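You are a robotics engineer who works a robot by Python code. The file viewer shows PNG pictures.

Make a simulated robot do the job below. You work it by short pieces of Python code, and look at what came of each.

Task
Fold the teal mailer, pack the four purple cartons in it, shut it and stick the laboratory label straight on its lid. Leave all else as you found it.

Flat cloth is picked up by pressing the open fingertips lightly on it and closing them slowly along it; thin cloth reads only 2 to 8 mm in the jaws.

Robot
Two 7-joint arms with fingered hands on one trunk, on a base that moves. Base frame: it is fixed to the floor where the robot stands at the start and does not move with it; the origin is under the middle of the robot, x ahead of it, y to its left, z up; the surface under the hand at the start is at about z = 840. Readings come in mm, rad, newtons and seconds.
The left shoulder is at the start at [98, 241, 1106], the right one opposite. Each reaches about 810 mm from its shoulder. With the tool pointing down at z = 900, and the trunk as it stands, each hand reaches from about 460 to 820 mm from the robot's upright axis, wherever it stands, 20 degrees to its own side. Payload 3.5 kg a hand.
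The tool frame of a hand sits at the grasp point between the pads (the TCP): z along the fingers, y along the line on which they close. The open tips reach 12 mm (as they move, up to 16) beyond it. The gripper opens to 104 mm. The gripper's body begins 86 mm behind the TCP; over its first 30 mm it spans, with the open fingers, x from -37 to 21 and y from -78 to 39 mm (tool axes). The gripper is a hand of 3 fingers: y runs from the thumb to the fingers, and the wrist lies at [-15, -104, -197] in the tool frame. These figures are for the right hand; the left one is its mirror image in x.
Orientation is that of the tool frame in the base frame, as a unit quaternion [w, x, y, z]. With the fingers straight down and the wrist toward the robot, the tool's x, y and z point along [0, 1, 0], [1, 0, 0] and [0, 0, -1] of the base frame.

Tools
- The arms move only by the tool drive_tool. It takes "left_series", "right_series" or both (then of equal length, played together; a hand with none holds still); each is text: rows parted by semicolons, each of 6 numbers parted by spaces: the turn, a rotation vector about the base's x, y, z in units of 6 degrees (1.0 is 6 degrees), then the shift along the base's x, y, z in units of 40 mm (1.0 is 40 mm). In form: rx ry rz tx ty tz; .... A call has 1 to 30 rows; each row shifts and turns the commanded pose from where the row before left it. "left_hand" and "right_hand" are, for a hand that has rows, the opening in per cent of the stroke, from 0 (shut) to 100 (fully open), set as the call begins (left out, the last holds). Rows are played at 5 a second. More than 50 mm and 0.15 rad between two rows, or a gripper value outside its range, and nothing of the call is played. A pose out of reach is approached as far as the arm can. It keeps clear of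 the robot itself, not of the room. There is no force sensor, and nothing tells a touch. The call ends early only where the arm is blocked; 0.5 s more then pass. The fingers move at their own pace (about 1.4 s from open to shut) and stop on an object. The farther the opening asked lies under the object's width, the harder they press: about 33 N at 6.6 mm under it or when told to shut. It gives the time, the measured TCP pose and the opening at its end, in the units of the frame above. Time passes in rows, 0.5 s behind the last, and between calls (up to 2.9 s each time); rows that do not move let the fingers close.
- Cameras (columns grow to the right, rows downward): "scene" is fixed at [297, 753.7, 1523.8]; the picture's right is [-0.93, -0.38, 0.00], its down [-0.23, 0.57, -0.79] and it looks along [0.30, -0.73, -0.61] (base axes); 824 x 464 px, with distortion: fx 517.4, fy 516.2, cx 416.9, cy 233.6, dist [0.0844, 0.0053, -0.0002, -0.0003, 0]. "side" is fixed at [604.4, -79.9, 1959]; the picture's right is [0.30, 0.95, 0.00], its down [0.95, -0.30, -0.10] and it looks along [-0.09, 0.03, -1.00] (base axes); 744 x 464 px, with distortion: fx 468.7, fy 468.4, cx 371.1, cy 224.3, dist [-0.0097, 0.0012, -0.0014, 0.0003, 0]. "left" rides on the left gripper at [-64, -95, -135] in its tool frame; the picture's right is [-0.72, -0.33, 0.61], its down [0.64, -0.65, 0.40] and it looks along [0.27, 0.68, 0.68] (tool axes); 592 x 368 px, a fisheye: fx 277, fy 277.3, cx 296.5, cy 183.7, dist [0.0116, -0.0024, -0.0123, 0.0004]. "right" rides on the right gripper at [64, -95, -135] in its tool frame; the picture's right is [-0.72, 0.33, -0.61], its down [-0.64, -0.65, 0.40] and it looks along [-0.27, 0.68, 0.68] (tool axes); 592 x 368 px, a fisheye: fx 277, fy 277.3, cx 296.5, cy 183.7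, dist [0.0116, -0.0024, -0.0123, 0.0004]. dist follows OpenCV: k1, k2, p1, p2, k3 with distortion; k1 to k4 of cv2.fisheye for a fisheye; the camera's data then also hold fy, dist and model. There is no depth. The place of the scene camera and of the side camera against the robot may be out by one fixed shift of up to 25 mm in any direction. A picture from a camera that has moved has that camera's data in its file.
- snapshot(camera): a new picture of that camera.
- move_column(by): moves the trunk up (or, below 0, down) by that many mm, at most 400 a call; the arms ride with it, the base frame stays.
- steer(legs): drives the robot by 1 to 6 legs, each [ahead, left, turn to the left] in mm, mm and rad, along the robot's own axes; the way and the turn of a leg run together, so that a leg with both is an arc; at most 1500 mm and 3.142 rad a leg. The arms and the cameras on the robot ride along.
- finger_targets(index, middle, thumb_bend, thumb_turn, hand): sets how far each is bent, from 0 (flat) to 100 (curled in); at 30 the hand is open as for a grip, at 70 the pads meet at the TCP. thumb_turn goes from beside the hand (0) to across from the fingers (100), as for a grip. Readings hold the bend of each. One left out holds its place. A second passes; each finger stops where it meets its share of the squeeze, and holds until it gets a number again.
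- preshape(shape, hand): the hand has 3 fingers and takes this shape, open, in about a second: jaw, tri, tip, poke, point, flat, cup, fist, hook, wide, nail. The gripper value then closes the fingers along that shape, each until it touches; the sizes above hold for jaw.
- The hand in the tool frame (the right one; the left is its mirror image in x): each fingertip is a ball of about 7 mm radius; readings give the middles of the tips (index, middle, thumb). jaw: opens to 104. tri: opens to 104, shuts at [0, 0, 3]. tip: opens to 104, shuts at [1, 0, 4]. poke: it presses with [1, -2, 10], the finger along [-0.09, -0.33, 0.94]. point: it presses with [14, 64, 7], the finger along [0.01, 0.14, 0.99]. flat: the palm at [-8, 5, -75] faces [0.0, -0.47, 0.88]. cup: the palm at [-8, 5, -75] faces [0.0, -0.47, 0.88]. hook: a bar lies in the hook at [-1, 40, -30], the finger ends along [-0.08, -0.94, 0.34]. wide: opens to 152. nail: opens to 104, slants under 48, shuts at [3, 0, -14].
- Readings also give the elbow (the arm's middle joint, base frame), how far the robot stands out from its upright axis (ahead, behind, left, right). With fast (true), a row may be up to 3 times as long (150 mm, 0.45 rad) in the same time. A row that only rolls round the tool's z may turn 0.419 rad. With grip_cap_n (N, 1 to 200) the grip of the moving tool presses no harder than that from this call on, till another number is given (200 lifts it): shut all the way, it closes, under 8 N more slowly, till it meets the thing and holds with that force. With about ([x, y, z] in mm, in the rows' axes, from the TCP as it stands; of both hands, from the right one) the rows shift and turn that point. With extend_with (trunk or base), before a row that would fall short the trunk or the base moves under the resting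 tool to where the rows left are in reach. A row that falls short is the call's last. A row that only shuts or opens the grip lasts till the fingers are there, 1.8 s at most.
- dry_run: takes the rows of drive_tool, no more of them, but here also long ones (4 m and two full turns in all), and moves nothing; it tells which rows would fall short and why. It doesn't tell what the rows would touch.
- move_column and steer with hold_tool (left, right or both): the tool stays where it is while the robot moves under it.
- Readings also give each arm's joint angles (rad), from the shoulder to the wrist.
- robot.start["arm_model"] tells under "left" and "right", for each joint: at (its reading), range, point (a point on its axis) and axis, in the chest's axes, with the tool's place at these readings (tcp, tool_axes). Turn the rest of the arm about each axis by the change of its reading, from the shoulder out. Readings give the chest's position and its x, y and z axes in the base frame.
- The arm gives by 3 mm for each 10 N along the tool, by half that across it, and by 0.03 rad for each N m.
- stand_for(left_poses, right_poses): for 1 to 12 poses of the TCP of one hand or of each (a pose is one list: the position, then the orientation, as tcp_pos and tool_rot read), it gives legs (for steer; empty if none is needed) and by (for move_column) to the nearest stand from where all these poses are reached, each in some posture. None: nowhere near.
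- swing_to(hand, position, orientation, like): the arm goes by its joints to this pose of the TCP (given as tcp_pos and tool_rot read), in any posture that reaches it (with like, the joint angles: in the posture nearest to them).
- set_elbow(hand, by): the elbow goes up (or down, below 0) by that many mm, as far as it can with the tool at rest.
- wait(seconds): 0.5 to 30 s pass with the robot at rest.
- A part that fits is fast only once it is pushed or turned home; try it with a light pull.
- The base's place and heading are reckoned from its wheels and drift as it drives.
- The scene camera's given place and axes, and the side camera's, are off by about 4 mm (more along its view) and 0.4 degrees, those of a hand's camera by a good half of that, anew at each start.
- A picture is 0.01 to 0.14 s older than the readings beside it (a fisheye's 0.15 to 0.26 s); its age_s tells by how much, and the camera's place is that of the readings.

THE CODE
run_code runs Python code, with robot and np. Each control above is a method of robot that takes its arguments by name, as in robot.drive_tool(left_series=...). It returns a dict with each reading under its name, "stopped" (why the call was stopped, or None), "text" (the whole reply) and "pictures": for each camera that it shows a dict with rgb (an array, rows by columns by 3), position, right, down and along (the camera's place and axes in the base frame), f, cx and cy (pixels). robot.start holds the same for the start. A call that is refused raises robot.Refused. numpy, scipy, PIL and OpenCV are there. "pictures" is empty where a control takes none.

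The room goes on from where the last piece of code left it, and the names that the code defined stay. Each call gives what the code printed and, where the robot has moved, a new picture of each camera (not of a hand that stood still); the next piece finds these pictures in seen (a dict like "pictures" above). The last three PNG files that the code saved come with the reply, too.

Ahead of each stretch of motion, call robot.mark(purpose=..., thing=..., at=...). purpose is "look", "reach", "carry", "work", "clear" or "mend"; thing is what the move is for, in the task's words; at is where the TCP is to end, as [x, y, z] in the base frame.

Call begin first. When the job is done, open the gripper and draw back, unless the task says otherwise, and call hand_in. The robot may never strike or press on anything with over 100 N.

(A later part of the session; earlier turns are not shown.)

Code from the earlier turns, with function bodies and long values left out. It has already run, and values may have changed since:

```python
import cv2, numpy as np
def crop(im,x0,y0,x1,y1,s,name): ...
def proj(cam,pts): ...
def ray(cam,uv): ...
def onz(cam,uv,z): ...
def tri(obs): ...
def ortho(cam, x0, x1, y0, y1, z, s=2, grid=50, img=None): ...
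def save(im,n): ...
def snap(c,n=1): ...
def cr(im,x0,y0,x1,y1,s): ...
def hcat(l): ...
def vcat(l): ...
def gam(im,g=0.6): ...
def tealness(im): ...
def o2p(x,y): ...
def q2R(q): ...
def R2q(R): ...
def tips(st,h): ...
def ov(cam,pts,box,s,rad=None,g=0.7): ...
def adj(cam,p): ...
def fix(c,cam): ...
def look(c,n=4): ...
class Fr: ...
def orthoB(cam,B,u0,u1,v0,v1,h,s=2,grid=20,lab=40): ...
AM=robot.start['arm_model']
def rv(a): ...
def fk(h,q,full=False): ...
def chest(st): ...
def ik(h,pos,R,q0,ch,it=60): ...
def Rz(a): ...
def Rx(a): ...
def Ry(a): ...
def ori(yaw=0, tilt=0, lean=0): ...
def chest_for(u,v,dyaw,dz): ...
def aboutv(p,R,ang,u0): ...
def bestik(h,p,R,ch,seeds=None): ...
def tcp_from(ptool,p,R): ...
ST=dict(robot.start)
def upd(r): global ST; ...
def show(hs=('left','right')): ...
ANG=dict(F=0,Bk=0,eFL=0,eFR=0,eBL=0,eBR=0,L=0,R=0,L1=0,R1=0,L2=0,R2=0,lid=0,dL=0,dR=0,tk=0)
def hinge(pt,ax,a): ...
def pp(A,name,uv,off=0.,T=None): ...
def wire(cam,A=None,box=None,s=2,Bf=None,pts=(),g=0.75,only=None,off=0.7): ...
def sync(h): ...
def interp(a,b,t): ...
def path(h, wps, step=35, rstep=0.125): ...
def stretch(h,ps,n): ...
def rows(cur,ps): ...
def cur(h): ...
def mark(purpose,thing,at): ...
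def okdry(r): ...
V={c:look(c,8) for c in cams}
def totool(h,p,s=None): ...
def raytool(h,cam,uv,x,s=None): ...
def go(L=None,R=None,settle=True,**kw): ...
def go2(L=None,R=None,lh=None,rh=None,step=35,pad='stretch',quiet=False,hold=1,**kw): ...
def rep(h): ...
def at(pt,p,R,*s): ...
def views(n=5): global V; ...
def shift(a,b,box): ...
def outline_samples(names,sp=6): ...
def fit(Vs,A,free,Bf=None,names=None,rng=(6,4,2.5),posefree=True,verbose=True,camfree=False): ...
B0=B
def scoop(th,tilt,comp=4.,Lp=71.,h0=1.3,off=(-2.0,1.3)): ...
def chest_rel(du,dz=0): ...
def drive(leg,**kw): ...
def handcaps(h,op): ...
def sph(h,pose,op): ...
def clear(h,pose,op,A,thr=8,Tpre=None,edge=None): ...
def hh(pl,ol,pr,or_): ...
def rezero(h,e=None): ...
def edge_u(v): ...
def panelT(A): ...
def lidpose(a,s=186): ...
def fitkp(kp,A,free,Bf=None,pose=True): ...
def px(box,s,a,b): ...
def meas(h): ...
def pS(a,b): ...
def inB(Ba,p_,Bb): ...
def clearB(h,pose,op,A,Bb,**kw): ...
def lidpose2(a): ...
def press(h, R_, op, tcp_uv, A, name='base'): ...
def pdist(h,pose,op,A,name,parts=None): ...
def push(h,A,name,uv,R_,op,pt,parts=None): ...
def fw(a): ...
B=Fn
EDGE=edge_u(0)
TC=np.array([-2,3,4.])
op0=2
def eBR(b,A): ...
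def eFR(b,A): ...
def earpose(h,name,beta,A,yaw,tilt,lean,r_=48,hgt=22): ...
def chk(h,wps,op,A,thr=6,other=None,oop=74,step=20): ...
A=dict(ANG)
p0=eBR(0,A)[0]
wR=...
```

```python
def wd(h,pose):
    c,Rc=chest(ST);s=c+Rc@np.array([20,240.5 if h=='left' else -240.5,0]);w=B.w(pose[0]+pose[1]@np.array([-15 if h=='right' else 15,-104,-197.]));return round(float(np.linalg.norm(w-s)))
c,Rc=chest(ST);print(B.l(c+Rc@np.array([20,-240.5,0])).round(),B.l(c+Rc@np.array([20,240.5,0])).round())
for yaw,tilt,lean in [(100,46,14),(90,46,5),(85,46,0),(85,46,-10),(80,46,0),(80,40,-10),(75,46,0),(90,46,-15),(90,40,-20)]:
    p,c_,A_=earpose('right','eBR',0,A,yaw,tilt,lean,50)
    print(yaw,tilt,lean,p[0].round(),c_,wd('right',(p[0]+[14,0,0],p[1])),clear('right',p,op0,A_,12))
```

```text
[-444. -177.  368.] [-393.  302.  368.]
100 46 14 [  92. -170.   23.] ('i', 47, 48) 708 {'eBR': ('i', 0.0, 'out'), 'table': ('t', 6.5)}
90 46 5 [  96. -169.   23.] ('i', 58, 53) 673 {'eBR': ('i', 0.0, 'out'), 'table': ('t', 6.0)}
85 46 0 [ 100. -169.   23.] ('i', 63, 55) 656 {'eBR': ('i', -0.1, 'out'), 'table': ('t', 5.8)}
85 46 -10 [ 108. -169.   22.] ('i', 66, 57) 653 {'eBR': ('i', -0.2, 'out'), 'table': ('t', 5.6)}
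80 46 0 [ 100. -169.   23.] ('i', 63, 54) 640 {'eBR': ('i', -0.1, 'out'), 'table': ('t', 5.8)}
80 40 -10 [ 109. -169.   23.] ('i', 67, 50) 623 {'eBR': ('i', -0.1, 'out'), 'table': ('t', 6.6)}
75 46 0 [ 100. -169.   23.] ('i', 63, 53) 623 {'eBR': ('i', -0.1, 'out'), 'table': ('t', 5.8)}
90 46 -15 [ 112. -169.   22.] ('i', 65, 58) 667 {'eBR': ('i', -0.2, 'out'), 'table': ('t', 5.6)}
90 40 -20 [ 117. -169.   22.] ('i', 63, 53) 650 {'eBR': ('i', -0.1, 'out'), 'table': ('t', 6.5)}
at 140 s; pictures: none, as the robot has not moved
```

```python
def ftip(h,op):  # point between the two finger tips
    return np.array([-2.5 if h=='right' else 2.5,op/2+7.3,3.6])
def sori(h,yaw,tilt,lean):
    return ori(yaw,tilt,lean) if h=='right' else ori(-yaw,tilt,-lean)
def sidepose(h,A,th,ph,u,r2,yaw,tilt,lean,op):
    n='R' if h=='right' else 'L';sv=-1 if h=='right' else 1
    A_=dict(A);A_[n]=th;A_[n+'1']=ph/2;A_[n+'2']=ph/2
    R_=sori(h,yaw,tilt,lean)
    pose,c=push(h,A_,n+'2',(u,sv*(195.5+r2)),R_,op,ftip(h,op),['i','m'])
    return pose,(c[0],int(c[1][0]),int(abs(c[1][1])-195.5)),A_
OPS=50
SK=[(0,0,-55,45,75,25,-75),(12,6,-55,45,75,25,-75),(30,8,-48,45,75,25,-68),(50,8,-38,45,80,32,-55),(70,8,-28,45,85,38,-42),(91,10,-18,45,90,40,-30),(92,40,-12,45,90,32,-24),(92,70,-8,45,90,22,-18),(92,95,-5,45,90,12,-14),(91,120,-5,48,90,5,-12)]
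A=dict(ANG);A.update(eBR=82,eFR=82,Bk=78,lid=20)
Bn=Fr(*B.w([-10.6,0,0])[:2],B.yaw-6)
plan=[]
for k in SK:
    A['eBR']=A['eFR']=max(82,k[0])
    p,c_,A_=sidepose('right',A,*k,OPS);plan.append(p);print(k[:2],p[0].round(),c_,'thumb',(p[0]+p[1]@[0,-OPS/2-8,2.5]).round(),clear('right',p,OPS,A_,6,edge=-36))
def iktest(h,poses,Bf,dx,dz,dy=0,q0=None):
    c,Rc=chest(ST);hd=ST['robot x, y, heading'][2];c=c+[dx*np.cos(hd)-dy*np.sin(hd),dx*np.sin(hd)+dy*np.cos(hd),dz];q=np.array(ST[h+'_joint angles']) if q0 is None else q0;out=[];rg=np.array(AM[h]['range'])
    for p in poses:
        q,e,a,pts=ik(h,Bf.w(p[0]),Bf.R@p[1],q,(c,Rc),40);mg=np.minimum(q-rg[:,0],rg[:,1]-q);out.append('%d/%.1f(j%d)'%(e+a,mg.min(),mg.argmin()+1))
    return out
ear=[earpose('right','eBR',0,ANG,90,46,5,50)[0]]
for dx,dz in[(60,-100),(100,0),(100,-60),(130,0)]:
    print(dx,dz,iktest('right',[(ear[0][0]+[14,0,0],ear[0][1])],B,dx,dz),iktest('right',plan,Bn,dx,dz),iktest('left',[cur('left')],B,dx,dz))
```

```text
(0, 0) [ -54. -273.  -27.] ('m', -68, 36) thumb [ -46. -305.  -31.] {'R2': ('m', 0.0, 'out'), 'table': ('t', 1.6)}
(12, 6) [ -54. -277.    3.] ('m', -68, 40) thumb [ -46. -309.   -1.] {'R2': ('m', -0.0, 'out'), 'table': ('t', 1.6)}
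(30, 8) [ -48. -271.   38.] ('m', -74, 50) thumb [ -41. -303.   32.] {'R2': ('m', -0.0, 'out')}
(50, 8) [ -33. -246.   75.] ('m', -66, 70) thumb [ -22. -275.   64.] {'R2': ('m', -0.0, 'out')}
(70, 8) [ -21. -196.  102.] ('m', -34, 64) thumb [  -8. -222.   85.] {'R2': ('m', 0.0, 'out')}
(91, 10) [ -11. -143.  109.] ('i', -25, 40) thumb [   0. -167.   89.] {'R2': ('i', -0.0, 'out')}
(92, 40) [  -9. -120.  106.] ('i', -20, 42) thumb [  -1. -146.   88.] {'R2': ('i', 0.0, 'out')}
(92, 70) [  -8. -103.   94.] ('i', -16, 44) thumb [  -3. -132.   80.] {'R2': ('i', 0.0, 'out')}
(92, 95) [ -7. -96.  79.] ('i', -13, 45) thumb [  -4. -128.   70.] {'R': ('t', 2.4, 'out'), 'R1': ('t', 3.3, 'out'), 'R2': ('i', 0.0, 'out')}
(91, 120) [ -8. -96.  61.] ('i', -13, 48) thumb [  -6. -129.   55.] {'R': ('t', 2.1, 'out'), 'R1': ('t', 5.6, 'out'), 'R2': ('i', 0.0, 'out')}
60 -100 ['0/0.2(j6)'] ['0/0.4(j7)', '0/0.3(j4)', '0/0.2(j4)', '0/0.3(j4)', '0/0.4(j4)', '0/0.4(j4)', '0/0.4(j4)', '0/0.3(j4)', '0/0.3(j4)', '0/0.3(j4)'] ['0/0.5(j4)']
100 0 ['2/0.2(j4)'] ['1/0.0(j7)', '0/0.1(j7)', '0/0.4(j7)', '0/0.4(j4)', '0/0.4(j4)', '0/0.5(j4)', '0/0.4(j4)', '0/0.3(j4)', '0/0.3(j4)', '0/0.3(j4)'] ['0/0.5(j4)']
100 -60 ['0/0.3(j6)'] ['0/0.2(j7)', '0/0.3(j7)', '0/0.2(j4)', '0/0.3(j4)', '0/0.3(j4)', '0/0.3(j4)', '0/0.3(j4)', '0/0.2(j4)', '0/0.2(j4)', '0/0.2(j4)'] ['0/0.4(j4)']
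130 0 ['0/0.3(j6)'] ['4/0.0(j7)', '0/0.0(j7)', '0/0.3(j7)', '0/0.4(j4)', '0/0.3(j4)', '0/0.4(j4)', '0/0.3(j4)', '0/0.2(j4)', '0/0.2(j4)', '0/0.2(j4)'] ['0/0.4(j4)']
at 140 s; pictures: none, as the robot has not moved
```

```python
A=dict(ANG);A.update(eBR=82,eFR=82,Bk=78,lid=20)
for yaw,tilt,lean in[(80,0,-75),(80,0,-65),(85,0,-60),(85,0,-85),(75,10,-65),(70,10,-55),(65,20,-60),(55,30,-55),(50,40,-50)]:
    p,c_,A_=sidepose('right',A,0,0,-50,45,yaw,tilt,lean,OPS)
    print((yaw,tilt,lean),p[0].round(),c_,'thumb',(p[0]+p[1]@[0,-OPS/2-8,2.5]).round(),clear('right',p,OPS,A_,9,edge=-36),[iktest('right',[p,p],Bn,dx,dz)[1] for dx,dz in((100,0),(90,-40))])
```

```text
(80, 0, -75) [ -60. -272.  -26.] ('m', -72, 23) thumb [ -63. -305.  -26.] {'R2': ('m', 0.0, 'out'), 'table': ('m', 4.6)} ['5/0.0(j7)', '0/0.1(j7)']
(80, 0, -65) [ -60. -272.  -31.] ('m', -75, 20) thumb [ -63. -304.  -32.] {'R2': ('m', 0.0, 'out'), 'table': ('m', 3.3)} ['0/0.2(j7)', '0/0.2(j4)']
(85, 0, -60) [ -57. -272.  -33.] ('m', -75, 22) thumb [ -58. -305.  -34.] {'R2': ('m', -0.0, 'out'), 'table': ('m', 2.6)} ['0/0.4(j4)', '0/0.3(j4)']
(85, 0, -85) [ -57. -272.  -21.] ('m', -69, 28) thumb [ -57. -305.  -22.] {'R2': ('m', -0.0, 'out'), 'table': ('m', 6.1)} ['24/0.0(j7)', '12/0.0(j7)']
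(75, 10, -65) [ -58. -272.  -33.] ('m', -71, 26) thumb [ -59. -305.  -37.] {'R2': ('m', 0.0, 'out'), 'table': ('m', 3.3)} ['0/0.2(j7)', '0/0.3(j4)']
(70, 10, -55) [ -61. -271.  -46.] ('m', -76, 20) thumb [ -66. -303.  -50.] {'R2': ('m', 0.0, 'out'), 'table': ('m', 2.3)} ['0/0.4(j4)', '0/0.3(j4)']
(65, 20, -60) [ -58. -271.  -41.] ('m', -75, 26) thumb [ -61. -304.  -48.] {'R2': ('m', 0.0, 'out'), 'table': ('m', 3.0)} ['0/0.3(j7)', '0/0.4(j4)']
(55, 30, -55) [ -60. -270.  -48.] ('m', -74, 29) thumb [ -63. -301.  -59.] {'R2': ('m', -0.0, 'out'), 'table': ('m', 2.8)} ['0/0.3(j2)', '0/0.4(j2)']
(50, 40, -50) [ -58. -269.  -53.] ('m', -74, 35) thumb [ -60. -299.  -68.] {'R2': ('m', -0.0, 'out'), 'table': ('m', 2.6)} ['0/0.3(j2)', '0/0.4(j2)']
at 140 s; pictures: none, as the robot has not moved
```

```python
A=dict(ANG)
pE=earpose('right','eBR',0,A,85,46,0,50)[0]
mark('reach','right back ear of the teal mailer',pE[0])
RL=cur('left')[1]
wR=[(np.array([-122,-140,102.]),ori(55,64,0)),(np.array([-105,-215,80.]),ori(75,52,0))]
chk('right',wR,lambda t:max(2,50-t*100),A,10,cur('left'))
go(L=[(np.array([21.,36,17]),RL,5),(np.array([21.,42,21]),RL,5)],R=wR,rh=2)
r=drive([100,0,0],hold_tool='left');print(r['text'][:300]);
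sync('right');rep('left');rep('right')
views(4)
Bn,An=fit({c:V[c] for c in('side','scene')},ANG,[],names=['R','R1','R2','L','L1','L2'])
save(hcat([wire(V['scene'],ANG,(500,80,824,400),2),wire(V['side'],ANG,(140,0,460,260),2.5)]),'a.png')
```

```text
chk 8 {}
left err [ 1.1 -0.1 -0.5] [0.2 0.2 0.3] fkerr [ 1.3  0.9 -2.1] ft [[-6.8, 46.9, 3.8], [11.7, 47.1, 3.8], [0.5, -48.4, 3.4]]
left tcp [22.1 41.9 20.5] open 78.3 tips [[18.4, -5.2, 15.0], [36.3, -4.7, 19.4], [21.4, 90.3, 17.5]] q [1.178, 0.499, -1.375, 1.641, 1.133, -0.857, -0.41]
right err [-0.8  0.3  0.7] [ 0.1 -0.5  0.2] fkerr [ 0.   0.3 -0.4] ft [[5.9, 7.8, 4.1], [-11.1, 8.1, 3.0], [-0.4, -8.7, 3.9]]
right tcp [-105.8 -214.7   80.7] open 2.5 tips [[-109.5, -205.4, 84.3], [-93.2, -210.4, 85.4], [-105.9, -217.0, 71.4]] q [0.206, 0.833, -0.176, 1.499, 2.414, -1.353, -1.674]
[-2.373e+02 -1.864e+02  1.110e-01] [-1.357e+02 -1.778e+02  1.160e-01] None
t: 146.0
left_tcp_pos: [262.1, -104.7, 860.8]
left_tool_rot: [-0.017, 0.985, 0.127, 0.119]
left_opening: 78.3
left_shape: jaw
left_bend: [39.0, 40.0, 40.0, 99.0]
left_fingertips: [[-6.8, 46.9, 3.8], [11.7, 47.1, 3.8], [0.5, -48.4, 3.4]]
left_joint angles: [1.072, 0.62, -1.408, 2.053, 0.829, -0.955, 
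left err [ 0.9  1.7 -0.2] [0.2 0.2 0.3] fkerr [ 1.7  1.  -1. ] ft [[-6.8, 46.9, 3.8], [11.7, 47.1, 3.8], [0.5, -48.4, 3.4]]
left tcp [21.9 43.7 20.8] open 78.3 tips [[18.2, -3.4, 15.3], [36.1, -2.9, 19.7], [21.2, 92.1, 17.8]] q [1.072, 0.62, -1.408, 2.053, 0.829, -0.955, -0.068]
right err [0. 0. 0.] [0. 0. 0.] fkerr [ 1.   1.1 -0.8] ft [[5.9, 7.8, 4.1], [-11.1, 8.1, 3.0], [-0.4, -8.7, 3.9]]
right tcp [  -6.  -225.9   80.1] open 2.5 tips [[-9.7, -216.6, 83.7], [6.6, -221.6, 84.8], [-6.1, -228.2, 70.8]] q [0.204, 0.833, -0.175, 1.501, 2.416, -1.351, -1.674]
shift [-1.3  0. ] dyaw -0.07 {} {'side': (59, [-0.0, 0.1, 0.0]), 'scene': (48, [0.0, -0.1, 0.1])} rms 0.76
at 146 s; pictures: scene, right, left, side, a.png
```

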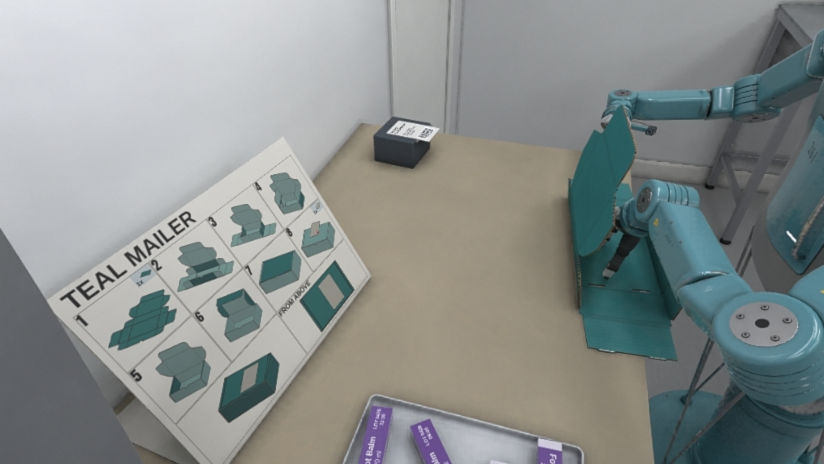

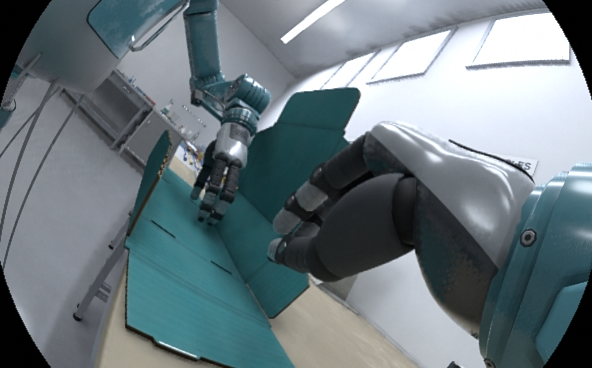

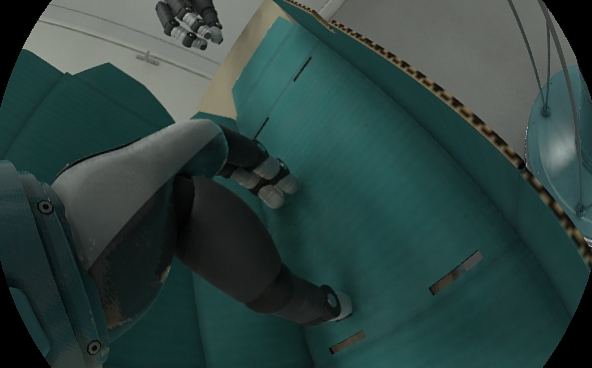

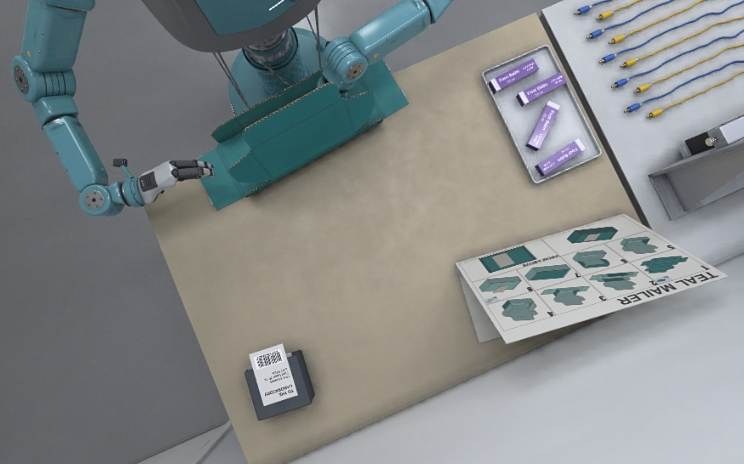

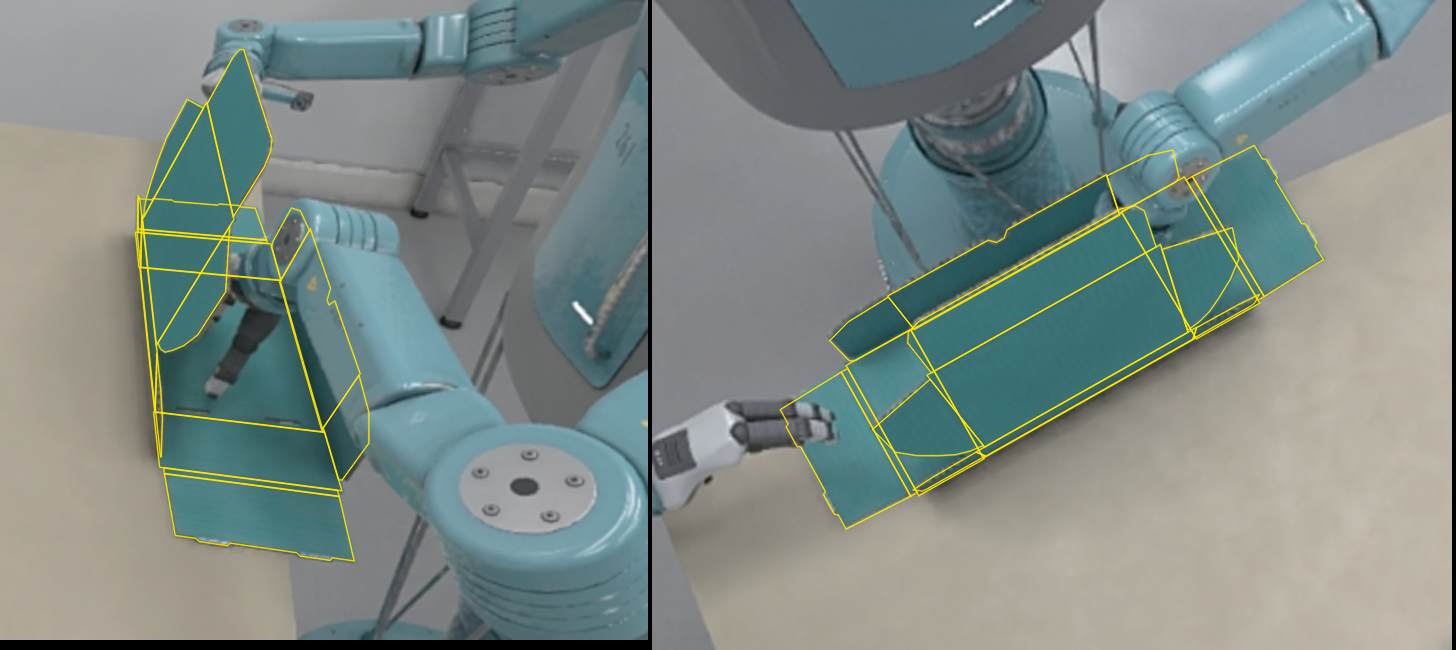

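```python
Bn,An=fit({c:V[c] for c in('right',)},ANG,[],names=['R','R1','R2','eBR','eFR'])
save(vcat([wire(V['right'],ANG,None,2,pts=tips(ST,'left')),wire(V['left'],ANG,None,2,pts=tips(ST,'right'))]),'a.png')
```

```text
shift [ 8.3 -0.8] dyaw -2.3 {} {'right': (47, [0.0, 0.0, -1.9])} rms 1.68
at 146 s; pictures: a.png
```

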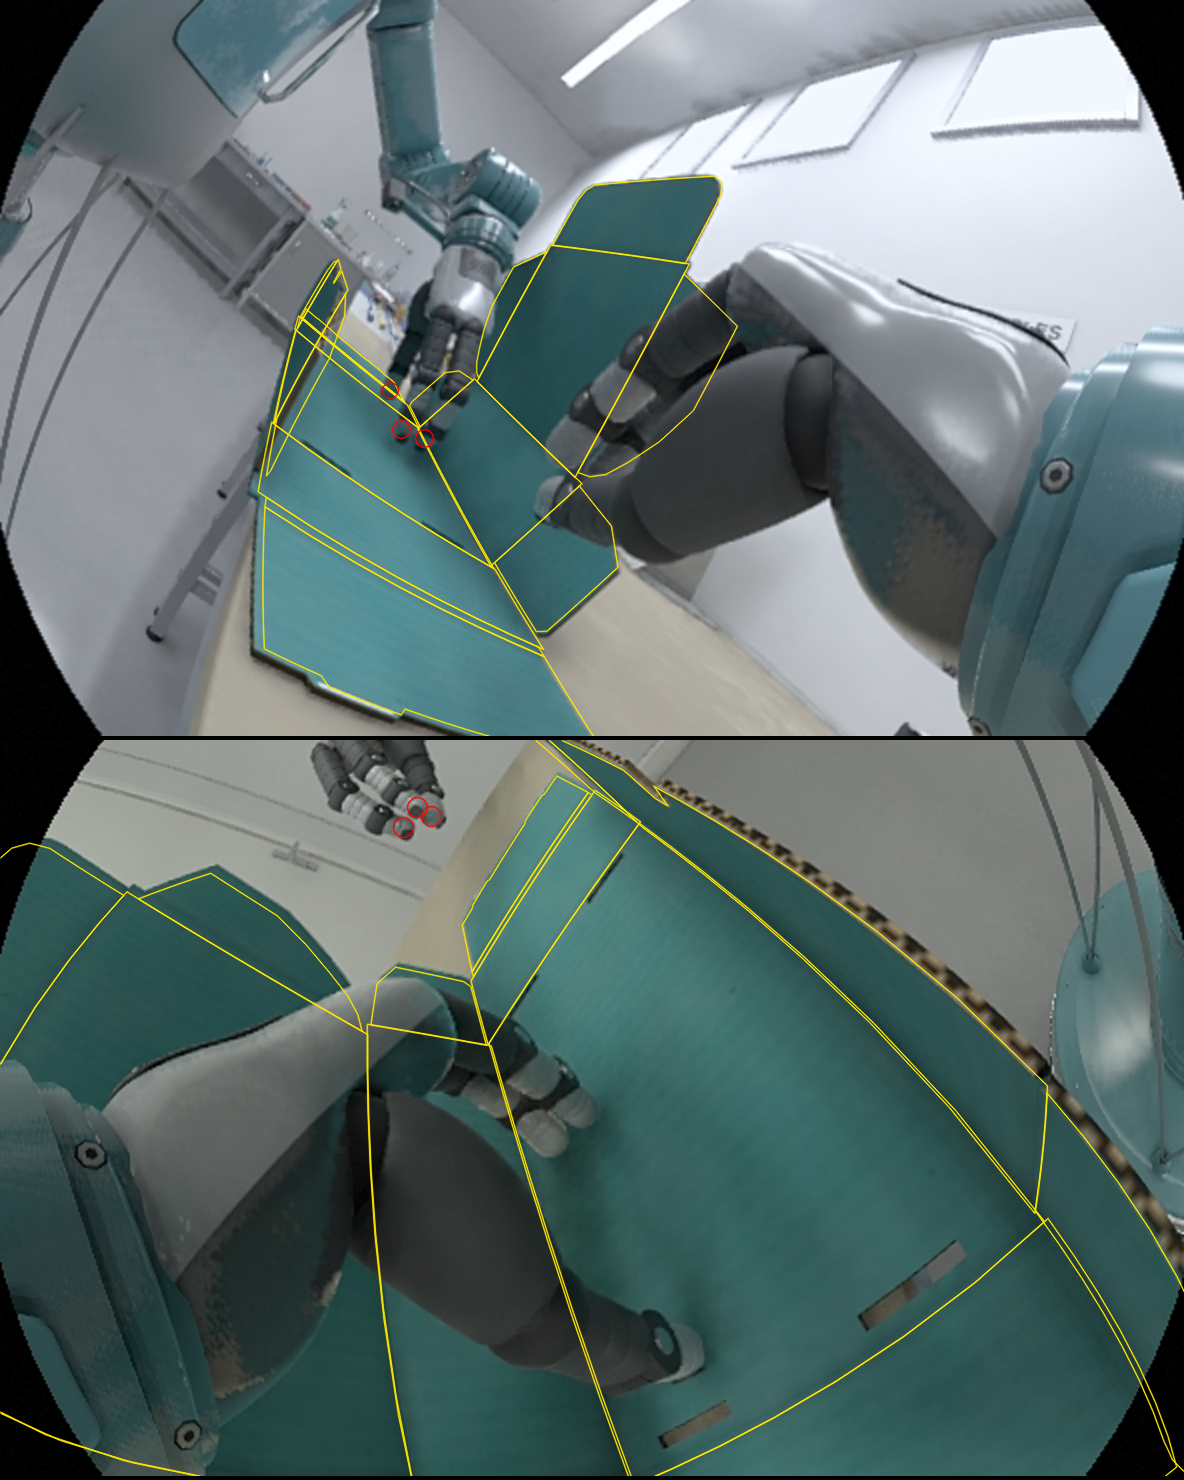

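```python
A=dict(ANG)
pE=earpose('right','eBR',0,A,85,46,0,50)[0]
wR=[(np.array([70,-228,55.]),ori(82,48,0)),(np.array([112,-205,32.]),pE[1]),(pE[0]+[11,0,1],pE[1],20)]
chk('right',wR,2,A,10,cur('left'))
w2=[(pE[0]+[-28,0,1],pE[1],8)]
r=go(R=wR+w2,dry=True)
if 'short' not in r['text']:
    go(R=wR,hold=0,quiet=True)
    mark('work','teal mailer: square it to the table edge',w2[0][0])
    go(R=w2)
    views(4)
    Bn,An=fit({c:V[c] for c in('side','scene')},ANG,[],Bf=Fr(*B.w([-10.6,0,0])[:2],B.yaw-6),names=['R','R1','R2','L','L1','L2'],rng=(9,6,4,2.5))
    save(hcat([wire(V['scene'],ANG,(500,80,824,400),2,Bf=Bn),wire(V['side'],ANG,(140,0,460,260),2.5,Bf=Bn)]),'a.png')
```

```text
chk 10 {'table': (('t', 6.8), [111.0, -169.0, 24.0])}
dry 12 rows: every row is in reach
right fingertips at the last pose, as now bent (base frame): [[350.0, -294.0, 867.0], [367.0, -292.0, 866.0], [357.0, -306.0, 855.0]]
right err [-0.6 -0.2 -0.2] [-0.2  0.2 -0.3] fkerr [-0.3 -0.6 -1.5] ft [[5.9, 7.8, 4.1], [-11.1, 8.1, 3.0], [-0.4, -8.7, 3.9]]
right tcp [  71.3 -169.5   23.4] open 2.5 tips [[66.2, -160.6, 26.1], [83.0, -162.8, 27.1], [71.3, -172.8, 14.4]] q [0.667, 0.557, -0.476, 1.002, 2.161, -1.518, -1.744]
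shift [-10.    3.8] dyaw -4.69 {} {'side': (51, [0.0, 0.1, -0.0]), 'scene': (48, [-0.0, -0.1, 0.1])} rms 0.49
at 149 s; pictures: scene, right, side, a.png
```

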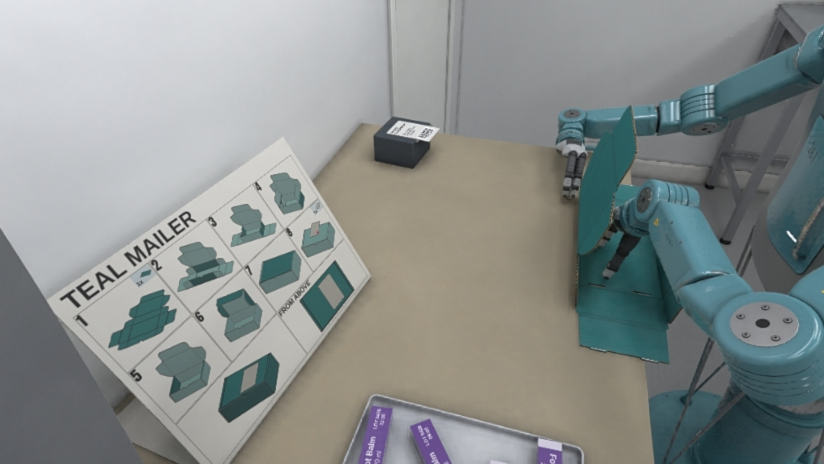

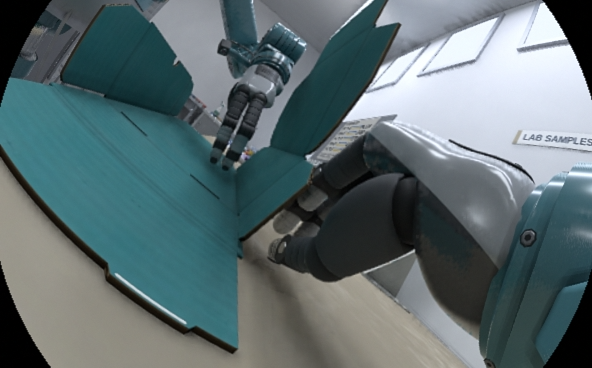

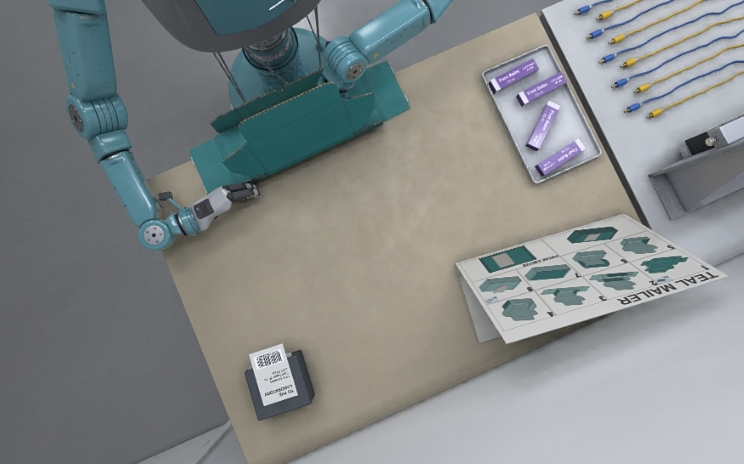

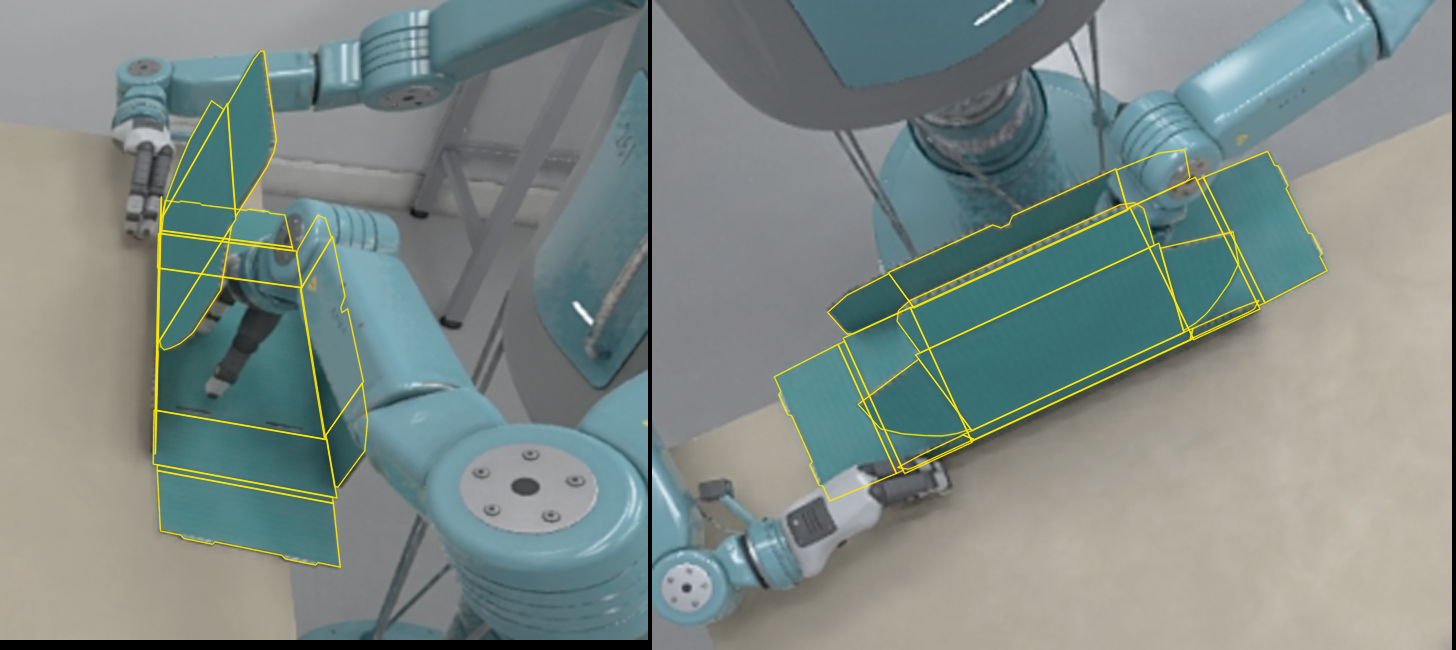

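```python
B=Bn;EDGE=edge_u(0)
print([round(edge_u(v),1) for v in(-240,0,240)],B.yaw,B0.l(B.o))
show()
save(vcat([wire(V['right'],ANG,None,2,pts=tips(ST,'left')),wire(V['left'],ANG,None,2,pts=tips(ST,'right'))]),'a.png')
save(hcat([orthoB(V['side'],B,-120,120,-330,-100,1,3),orthoB(V['right'],B,-120,120,-330,-100,1,3),orthoB(V['scene'],B,-120,120,100,330,1,3)]),'b.png')
```

```text
[np.float64(-41.8), np.float64(-36.9), np.float64(-32.0)] 7.6623981801060195 [-288.09936236   17.71733506    0.        ]
left tcp [28.5 42.5 20.9] open 78.3 tips [[28.6, -4.7, 15.4], [46.4, -2.7, 19.8], [23.8, 90.7, 17.9]] q [1.072, 0.62, -1.408, 2.053, 0.829, -0.953, -0.068]
right tcp [  95.2 -166.1   23.4] open 2.5 tips [[89.4, -157.6, 26.1], [106.4, -158.4, 27.1], [95.5, -169.3, 14.4]] q [0.667, 0.557, -0.476, 1.002, 2.161, -1.518, -1.744]
at 149 s; pictures: a.png
```

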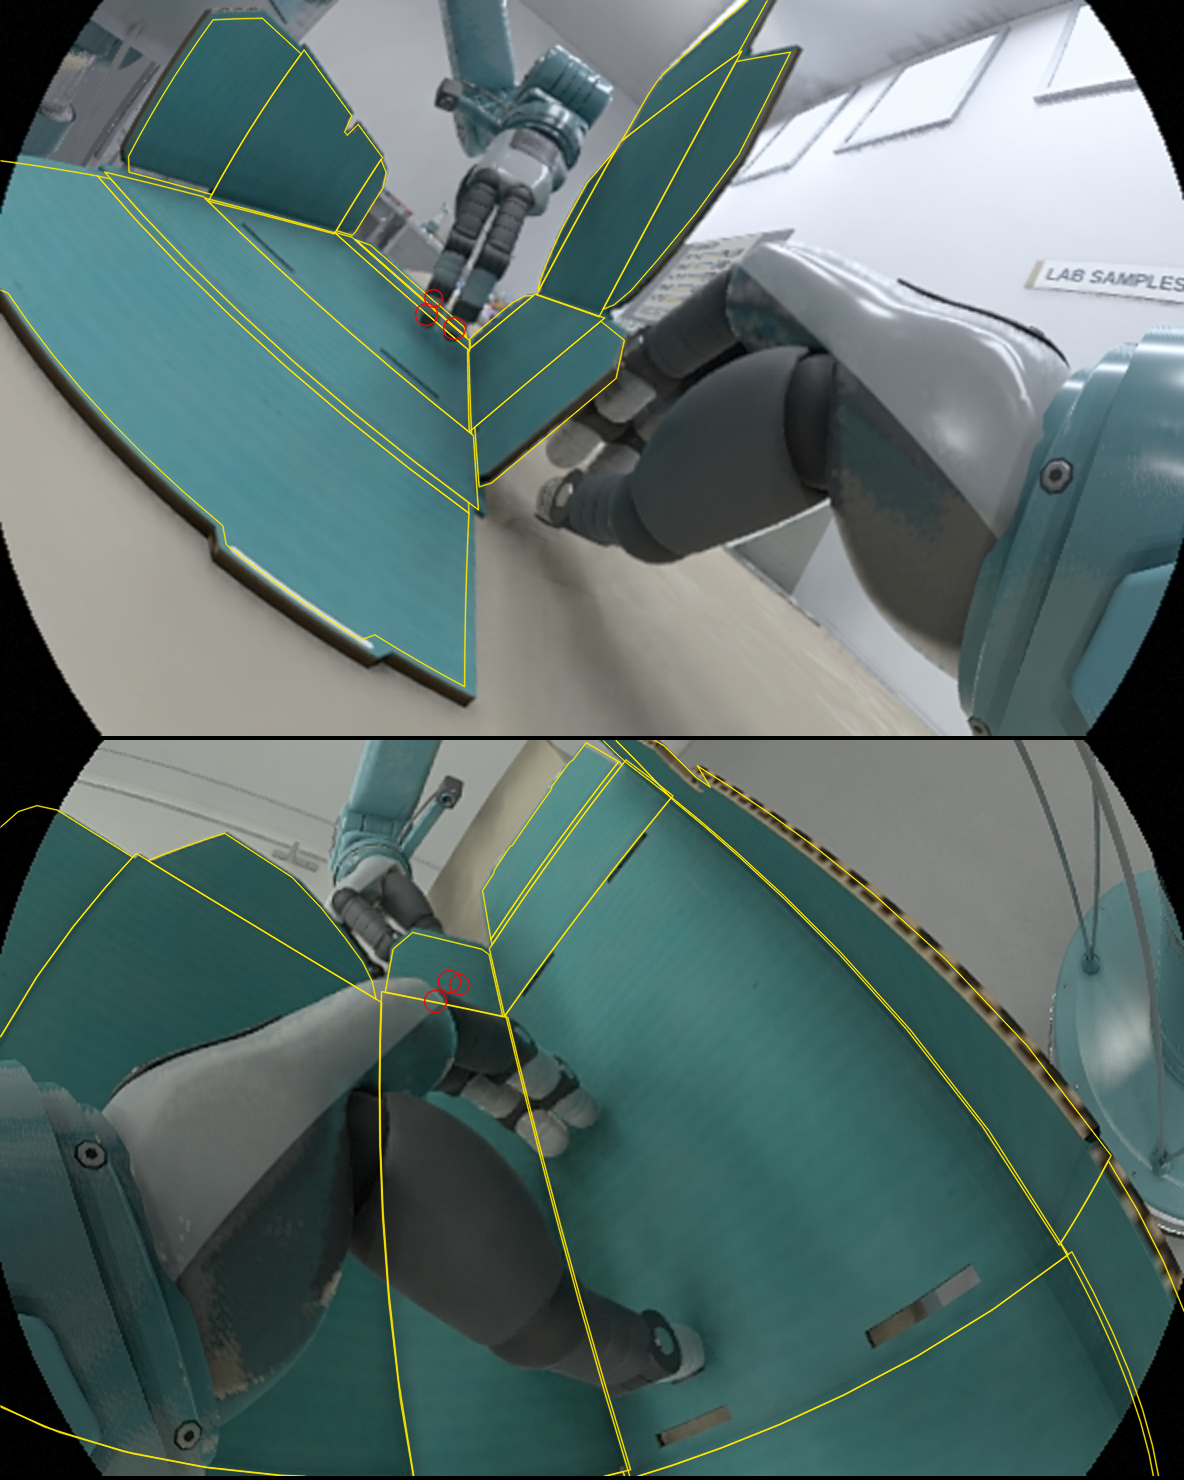

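```python
A=dict(ANG)
for ln in (10,7,5,3):
    p,_,g=press('left',ori(-83,0,ln),76,(28,44),A);print(ln,p[0].round(1),g,clear('left',p,76,A,15))
pL=press('left',ori(-83,0,4),76,(28,44),A)[0]
def eBR(b,A): return earpose('right','eBR',b,A,np.interp(b,[0,60,100,140],[89,89,82,68]),46,np.interp(b,[0,70,110,140],[0,2,-5,-12]),np.interp(b,[0,140],[50,50]))
A.update(Bk=79,lid=22)
for b in (0,15,30,60,90,120,140):
    p,c,A_=eBR(b,A);print(b,p[0].round(),c,clear('right',p,op0,A_,3),hh(pL,74,p,op0))
go(R=[eBR(b,A)[0] for b in (15,30,60,90,120,140)],dry=True)
```

```text
10 [28.  44.  14.6] [('i', 0.0), ('m', 2.7), ('t', 0.4)] {'base': ('i', 0.8, 'in'), 'lid': ('wr', 13.4, 'in'), 'tk': ('wr', 14.7, 'in'), 'dL': ('wr', 8.4, 'in'), 'table': ('i', 3.1)}
7 [28.  44.  14.3] [('i', 0.0), ('m', 1.8), ('t', 0.1)] {'base': ('i', 0.8, 'in'), 'lid': ('wr', 6.0, 'in'), 'tk': ('wr', 8.3, 'in'), 'dL': ('wr', -0.7, 'in'), 'table': ('i', 3.1)}
5 [28.  44.  14.2] [('i', 0.1), ('m', 1.3), ('t', 0.0)] {'base': ('t', 0.8, 'in'), 'lid': ('wr', 1.1, 'in'), 'tk': ('wr', 4.6, 'in'), 'dL': ('wr', -6.7, 'in'), 'table': ('t', 3.1)}
3 [28.  44.  14.2] [('i', 0.3), ('m', 0.9), ('t', 0.0)] {'base': ('t', 0.8, 'in'), 'lid': ('wr', -3.7, 'in'), 'tk': ('wr', 1.5, 'in'), 'dL': ('wr', -12.5, 'in'), 'table': ('t', 3.1)}
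0 [ 102. -169.   23.] ('i', 64, 55) {'eBR': ('i', -0.1, 'out')} ('m', 'i', 141.3)
15 [  85. -174.   23.] ('i', 61, 60) {'eBR': ('i', -0.1, 'out')} ('m', 'm', 140.7)
30 [  68. -174.   23.] ('i', 41, 54) {'eBR': ('i', -0.0, 'out')} ('m', 'm', 135.5)
60 [  39. -160.   23.] ('i', 35, 60) {'eBR': ('i', -0.0, 'out')} ('m', 'm', 117.6)
90 [  23. -137.   23.] ('m', 37, 44) {'eBR': ('m', 0.0, 'out')} ('m', 'm', 95.6)
120 [  20. -109.   22.] ('m', 37, 50) {'eBR': ('m', 0.0, 'out')} ('m', 'm', 69.8)
140 [ 28. -90.  22.] ('m', 39, 53) {'eBR': ('m', 0.0, 'out')} ('m', 'm', 51.2)
dry 8 rows: every row is in reach
right fingertips at the last pose, as now bent (base frame): [[275.0, -226.0, 864.0], [291.0, -230.0, 867.0], [280.0, -240.0, 854.0]]
at 149 s; pictures: scene, side
```

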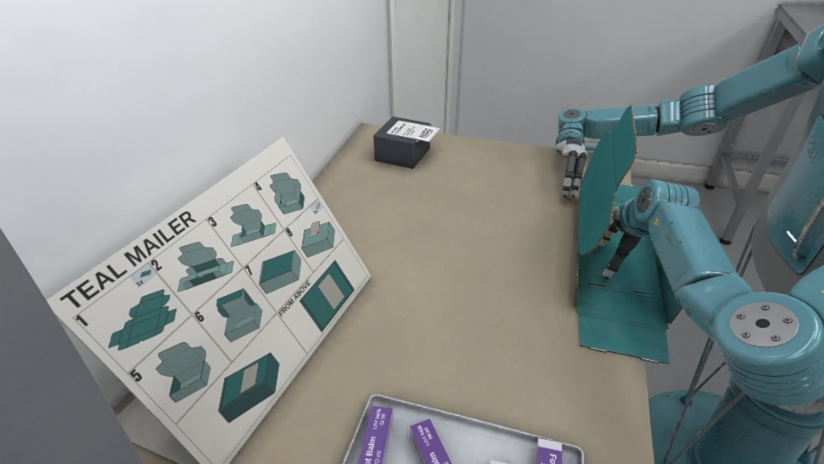

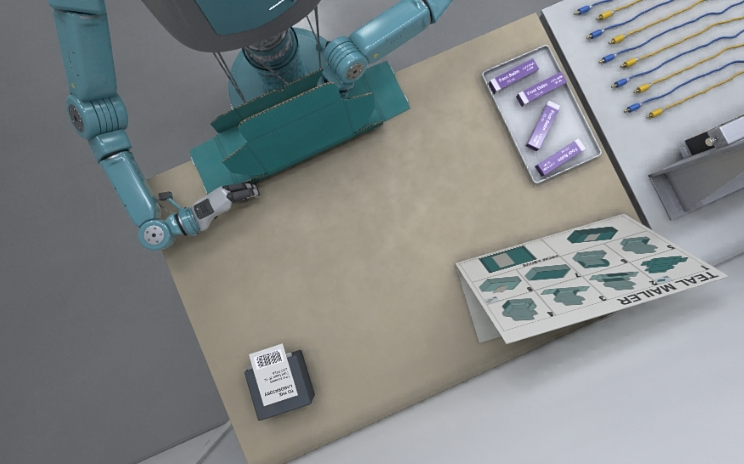

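```python
pL=press('left',ori(-83,0,9),76,(28,44),ANG)[0]
mark('work','floor of the teal mailer: hold it down',pL[0])
go(L=[(pL[0]+[0,0,2],pL[1],5),(pL[0]+[0,0,-9],pL[1],4)],quiet=True)
A=dict(ANG);A.update(Bk=80)
w=[eBR(b,A)[0]+(16,) for b in (15,30,45,60,75,90,105,120,132,141)]
mark('work','right back ear of the teal mailer: fold it in',w[-1][0])
go(R=w);rep('left')
upd(robot.wait(seconds=7))
views(3)
A['eBR']=137
save(vcat([wire(V['right'],A,None,2),wire(V['left'],A,None,2,pts=tips(ST,'right'))]),'a.png')
```

```text
right err [ 0.9 -0.4  1. ] [ 0.1 -0.2  0.3] fkerr [ 0.6 -1.   0.6] ft [[7.3, 9.1, 5.3], [-10.7, 9.0, 3.9], [0.5, -10.6, 3.7]]
right tcp [ 28.6 -90.   23.2] open 1.7 tips [[25.2, -77.7, 24.5], [40.9, -85.2, 29.1], [28.4, -95.0, 13.1]] q [0.056, 0.625, -0.333, 1.848, 1.984, -0.759, -1.696]
left err [2.2 0.6 8.8] [-0.5 -0.   0.4] fkerr [ 1.1 -1.   8.9] ft [[-6.3, 47.1, 4.4], [11.7, 47.1, 3.8], [0.1, -47.7, 3.4]]
left tcp [30.2 44.6 14.3] open 77.9 tips [[30.8, -2.9, 9.4], [48.3, -0.6, 12.8], [24.6, 91.9, 10.5]] q [1.079, 0.623, -1.4, 1.988, 0.963, -0.916, -0.129]
at 162 s; pictures: scene, right, left, side, a.png
```

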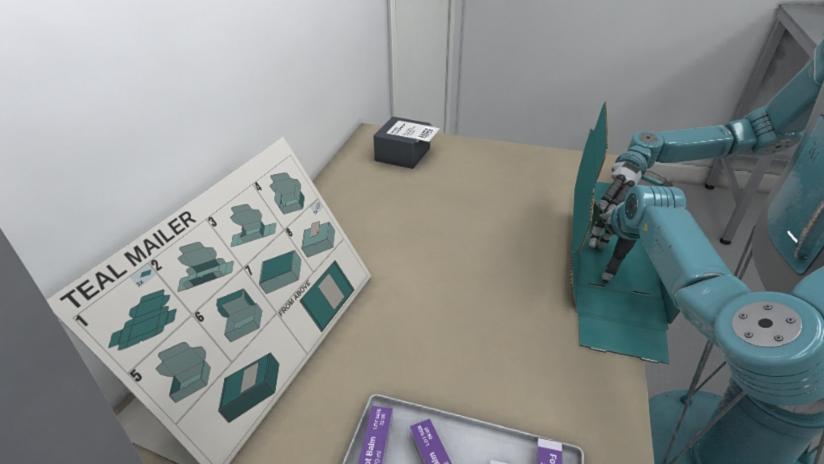

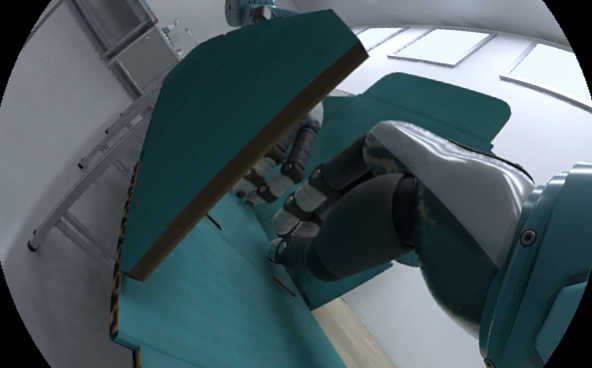

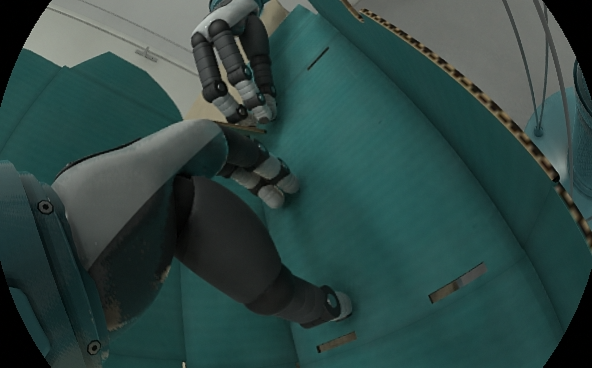

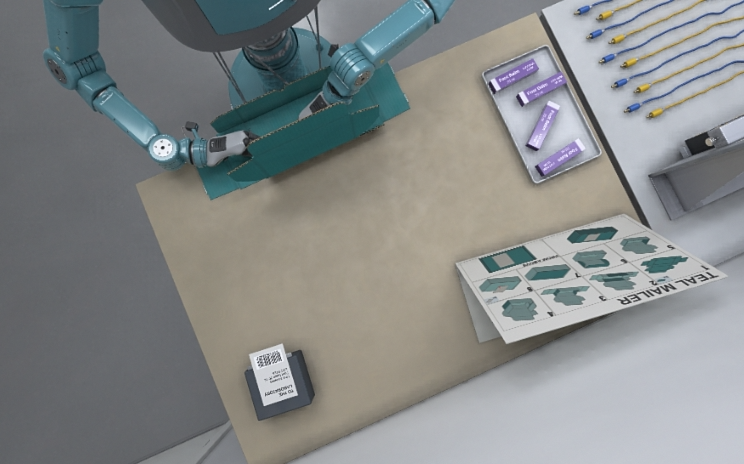

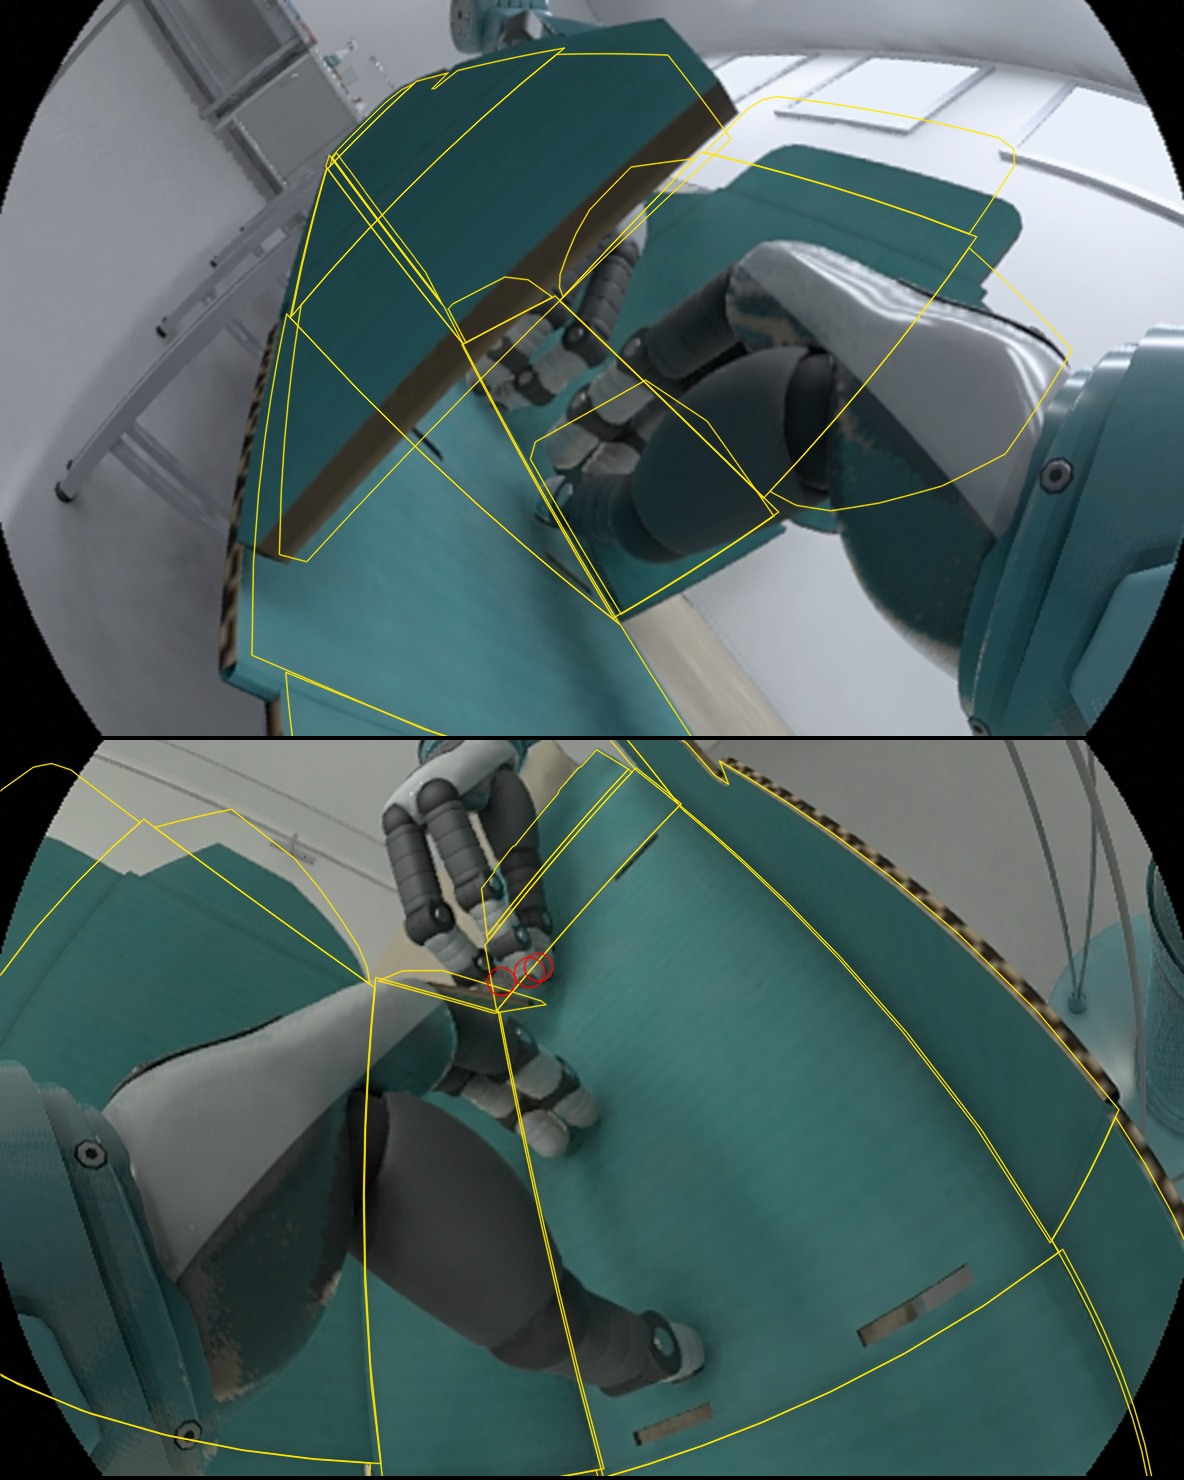

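```python
A=dict(ANG);A['eBR']=137;A['Bk']=73
_,A2=fit({c:V[c] for c in('scene','right','side')},A,['Bk'],names=['tk','lid','dL','dR'],posefree=False,rng=(8,5,3))
for b in (125,130,135,140):
    A2['eBR']=b;print(b,pdist('right',meas('right'),op0,A2,'eBR',['i','m','t']))
A2['eBR']=132
save(hcat([wire(V['left'],A2,(130,20,350,200),4,pts=tips(ST,'right')),wire(V['scene'],A2,(520,80,720,380),2.5)]),'a.png')
```

```text
shift [-0.  0.] dyaw -0.0 {'Bk': 71.2} {'scene': (113, [-0.3, -0.0, 0.0]), 'right': (2, [-0.3, 0.0, 0.2]), 'side': (52, [-0.0, 0.0, 0.0])} rms 0.97
125 (np.float64(11.765191963362046), 'm', array([ 106.99707818, -172.09357836]))
130 (np.float64(6.737722184697863), 'm', array([ 106.99707818, -172.05441075]))
135 (np.float64(1.9912088961969703), 'm', array([  87.45327283, -161.49429503]))
140 (np.float64(-2.079084816579485), 'm', array([  87.45327283, -160.73075788]))
at 162 s; pictures: a.png
```

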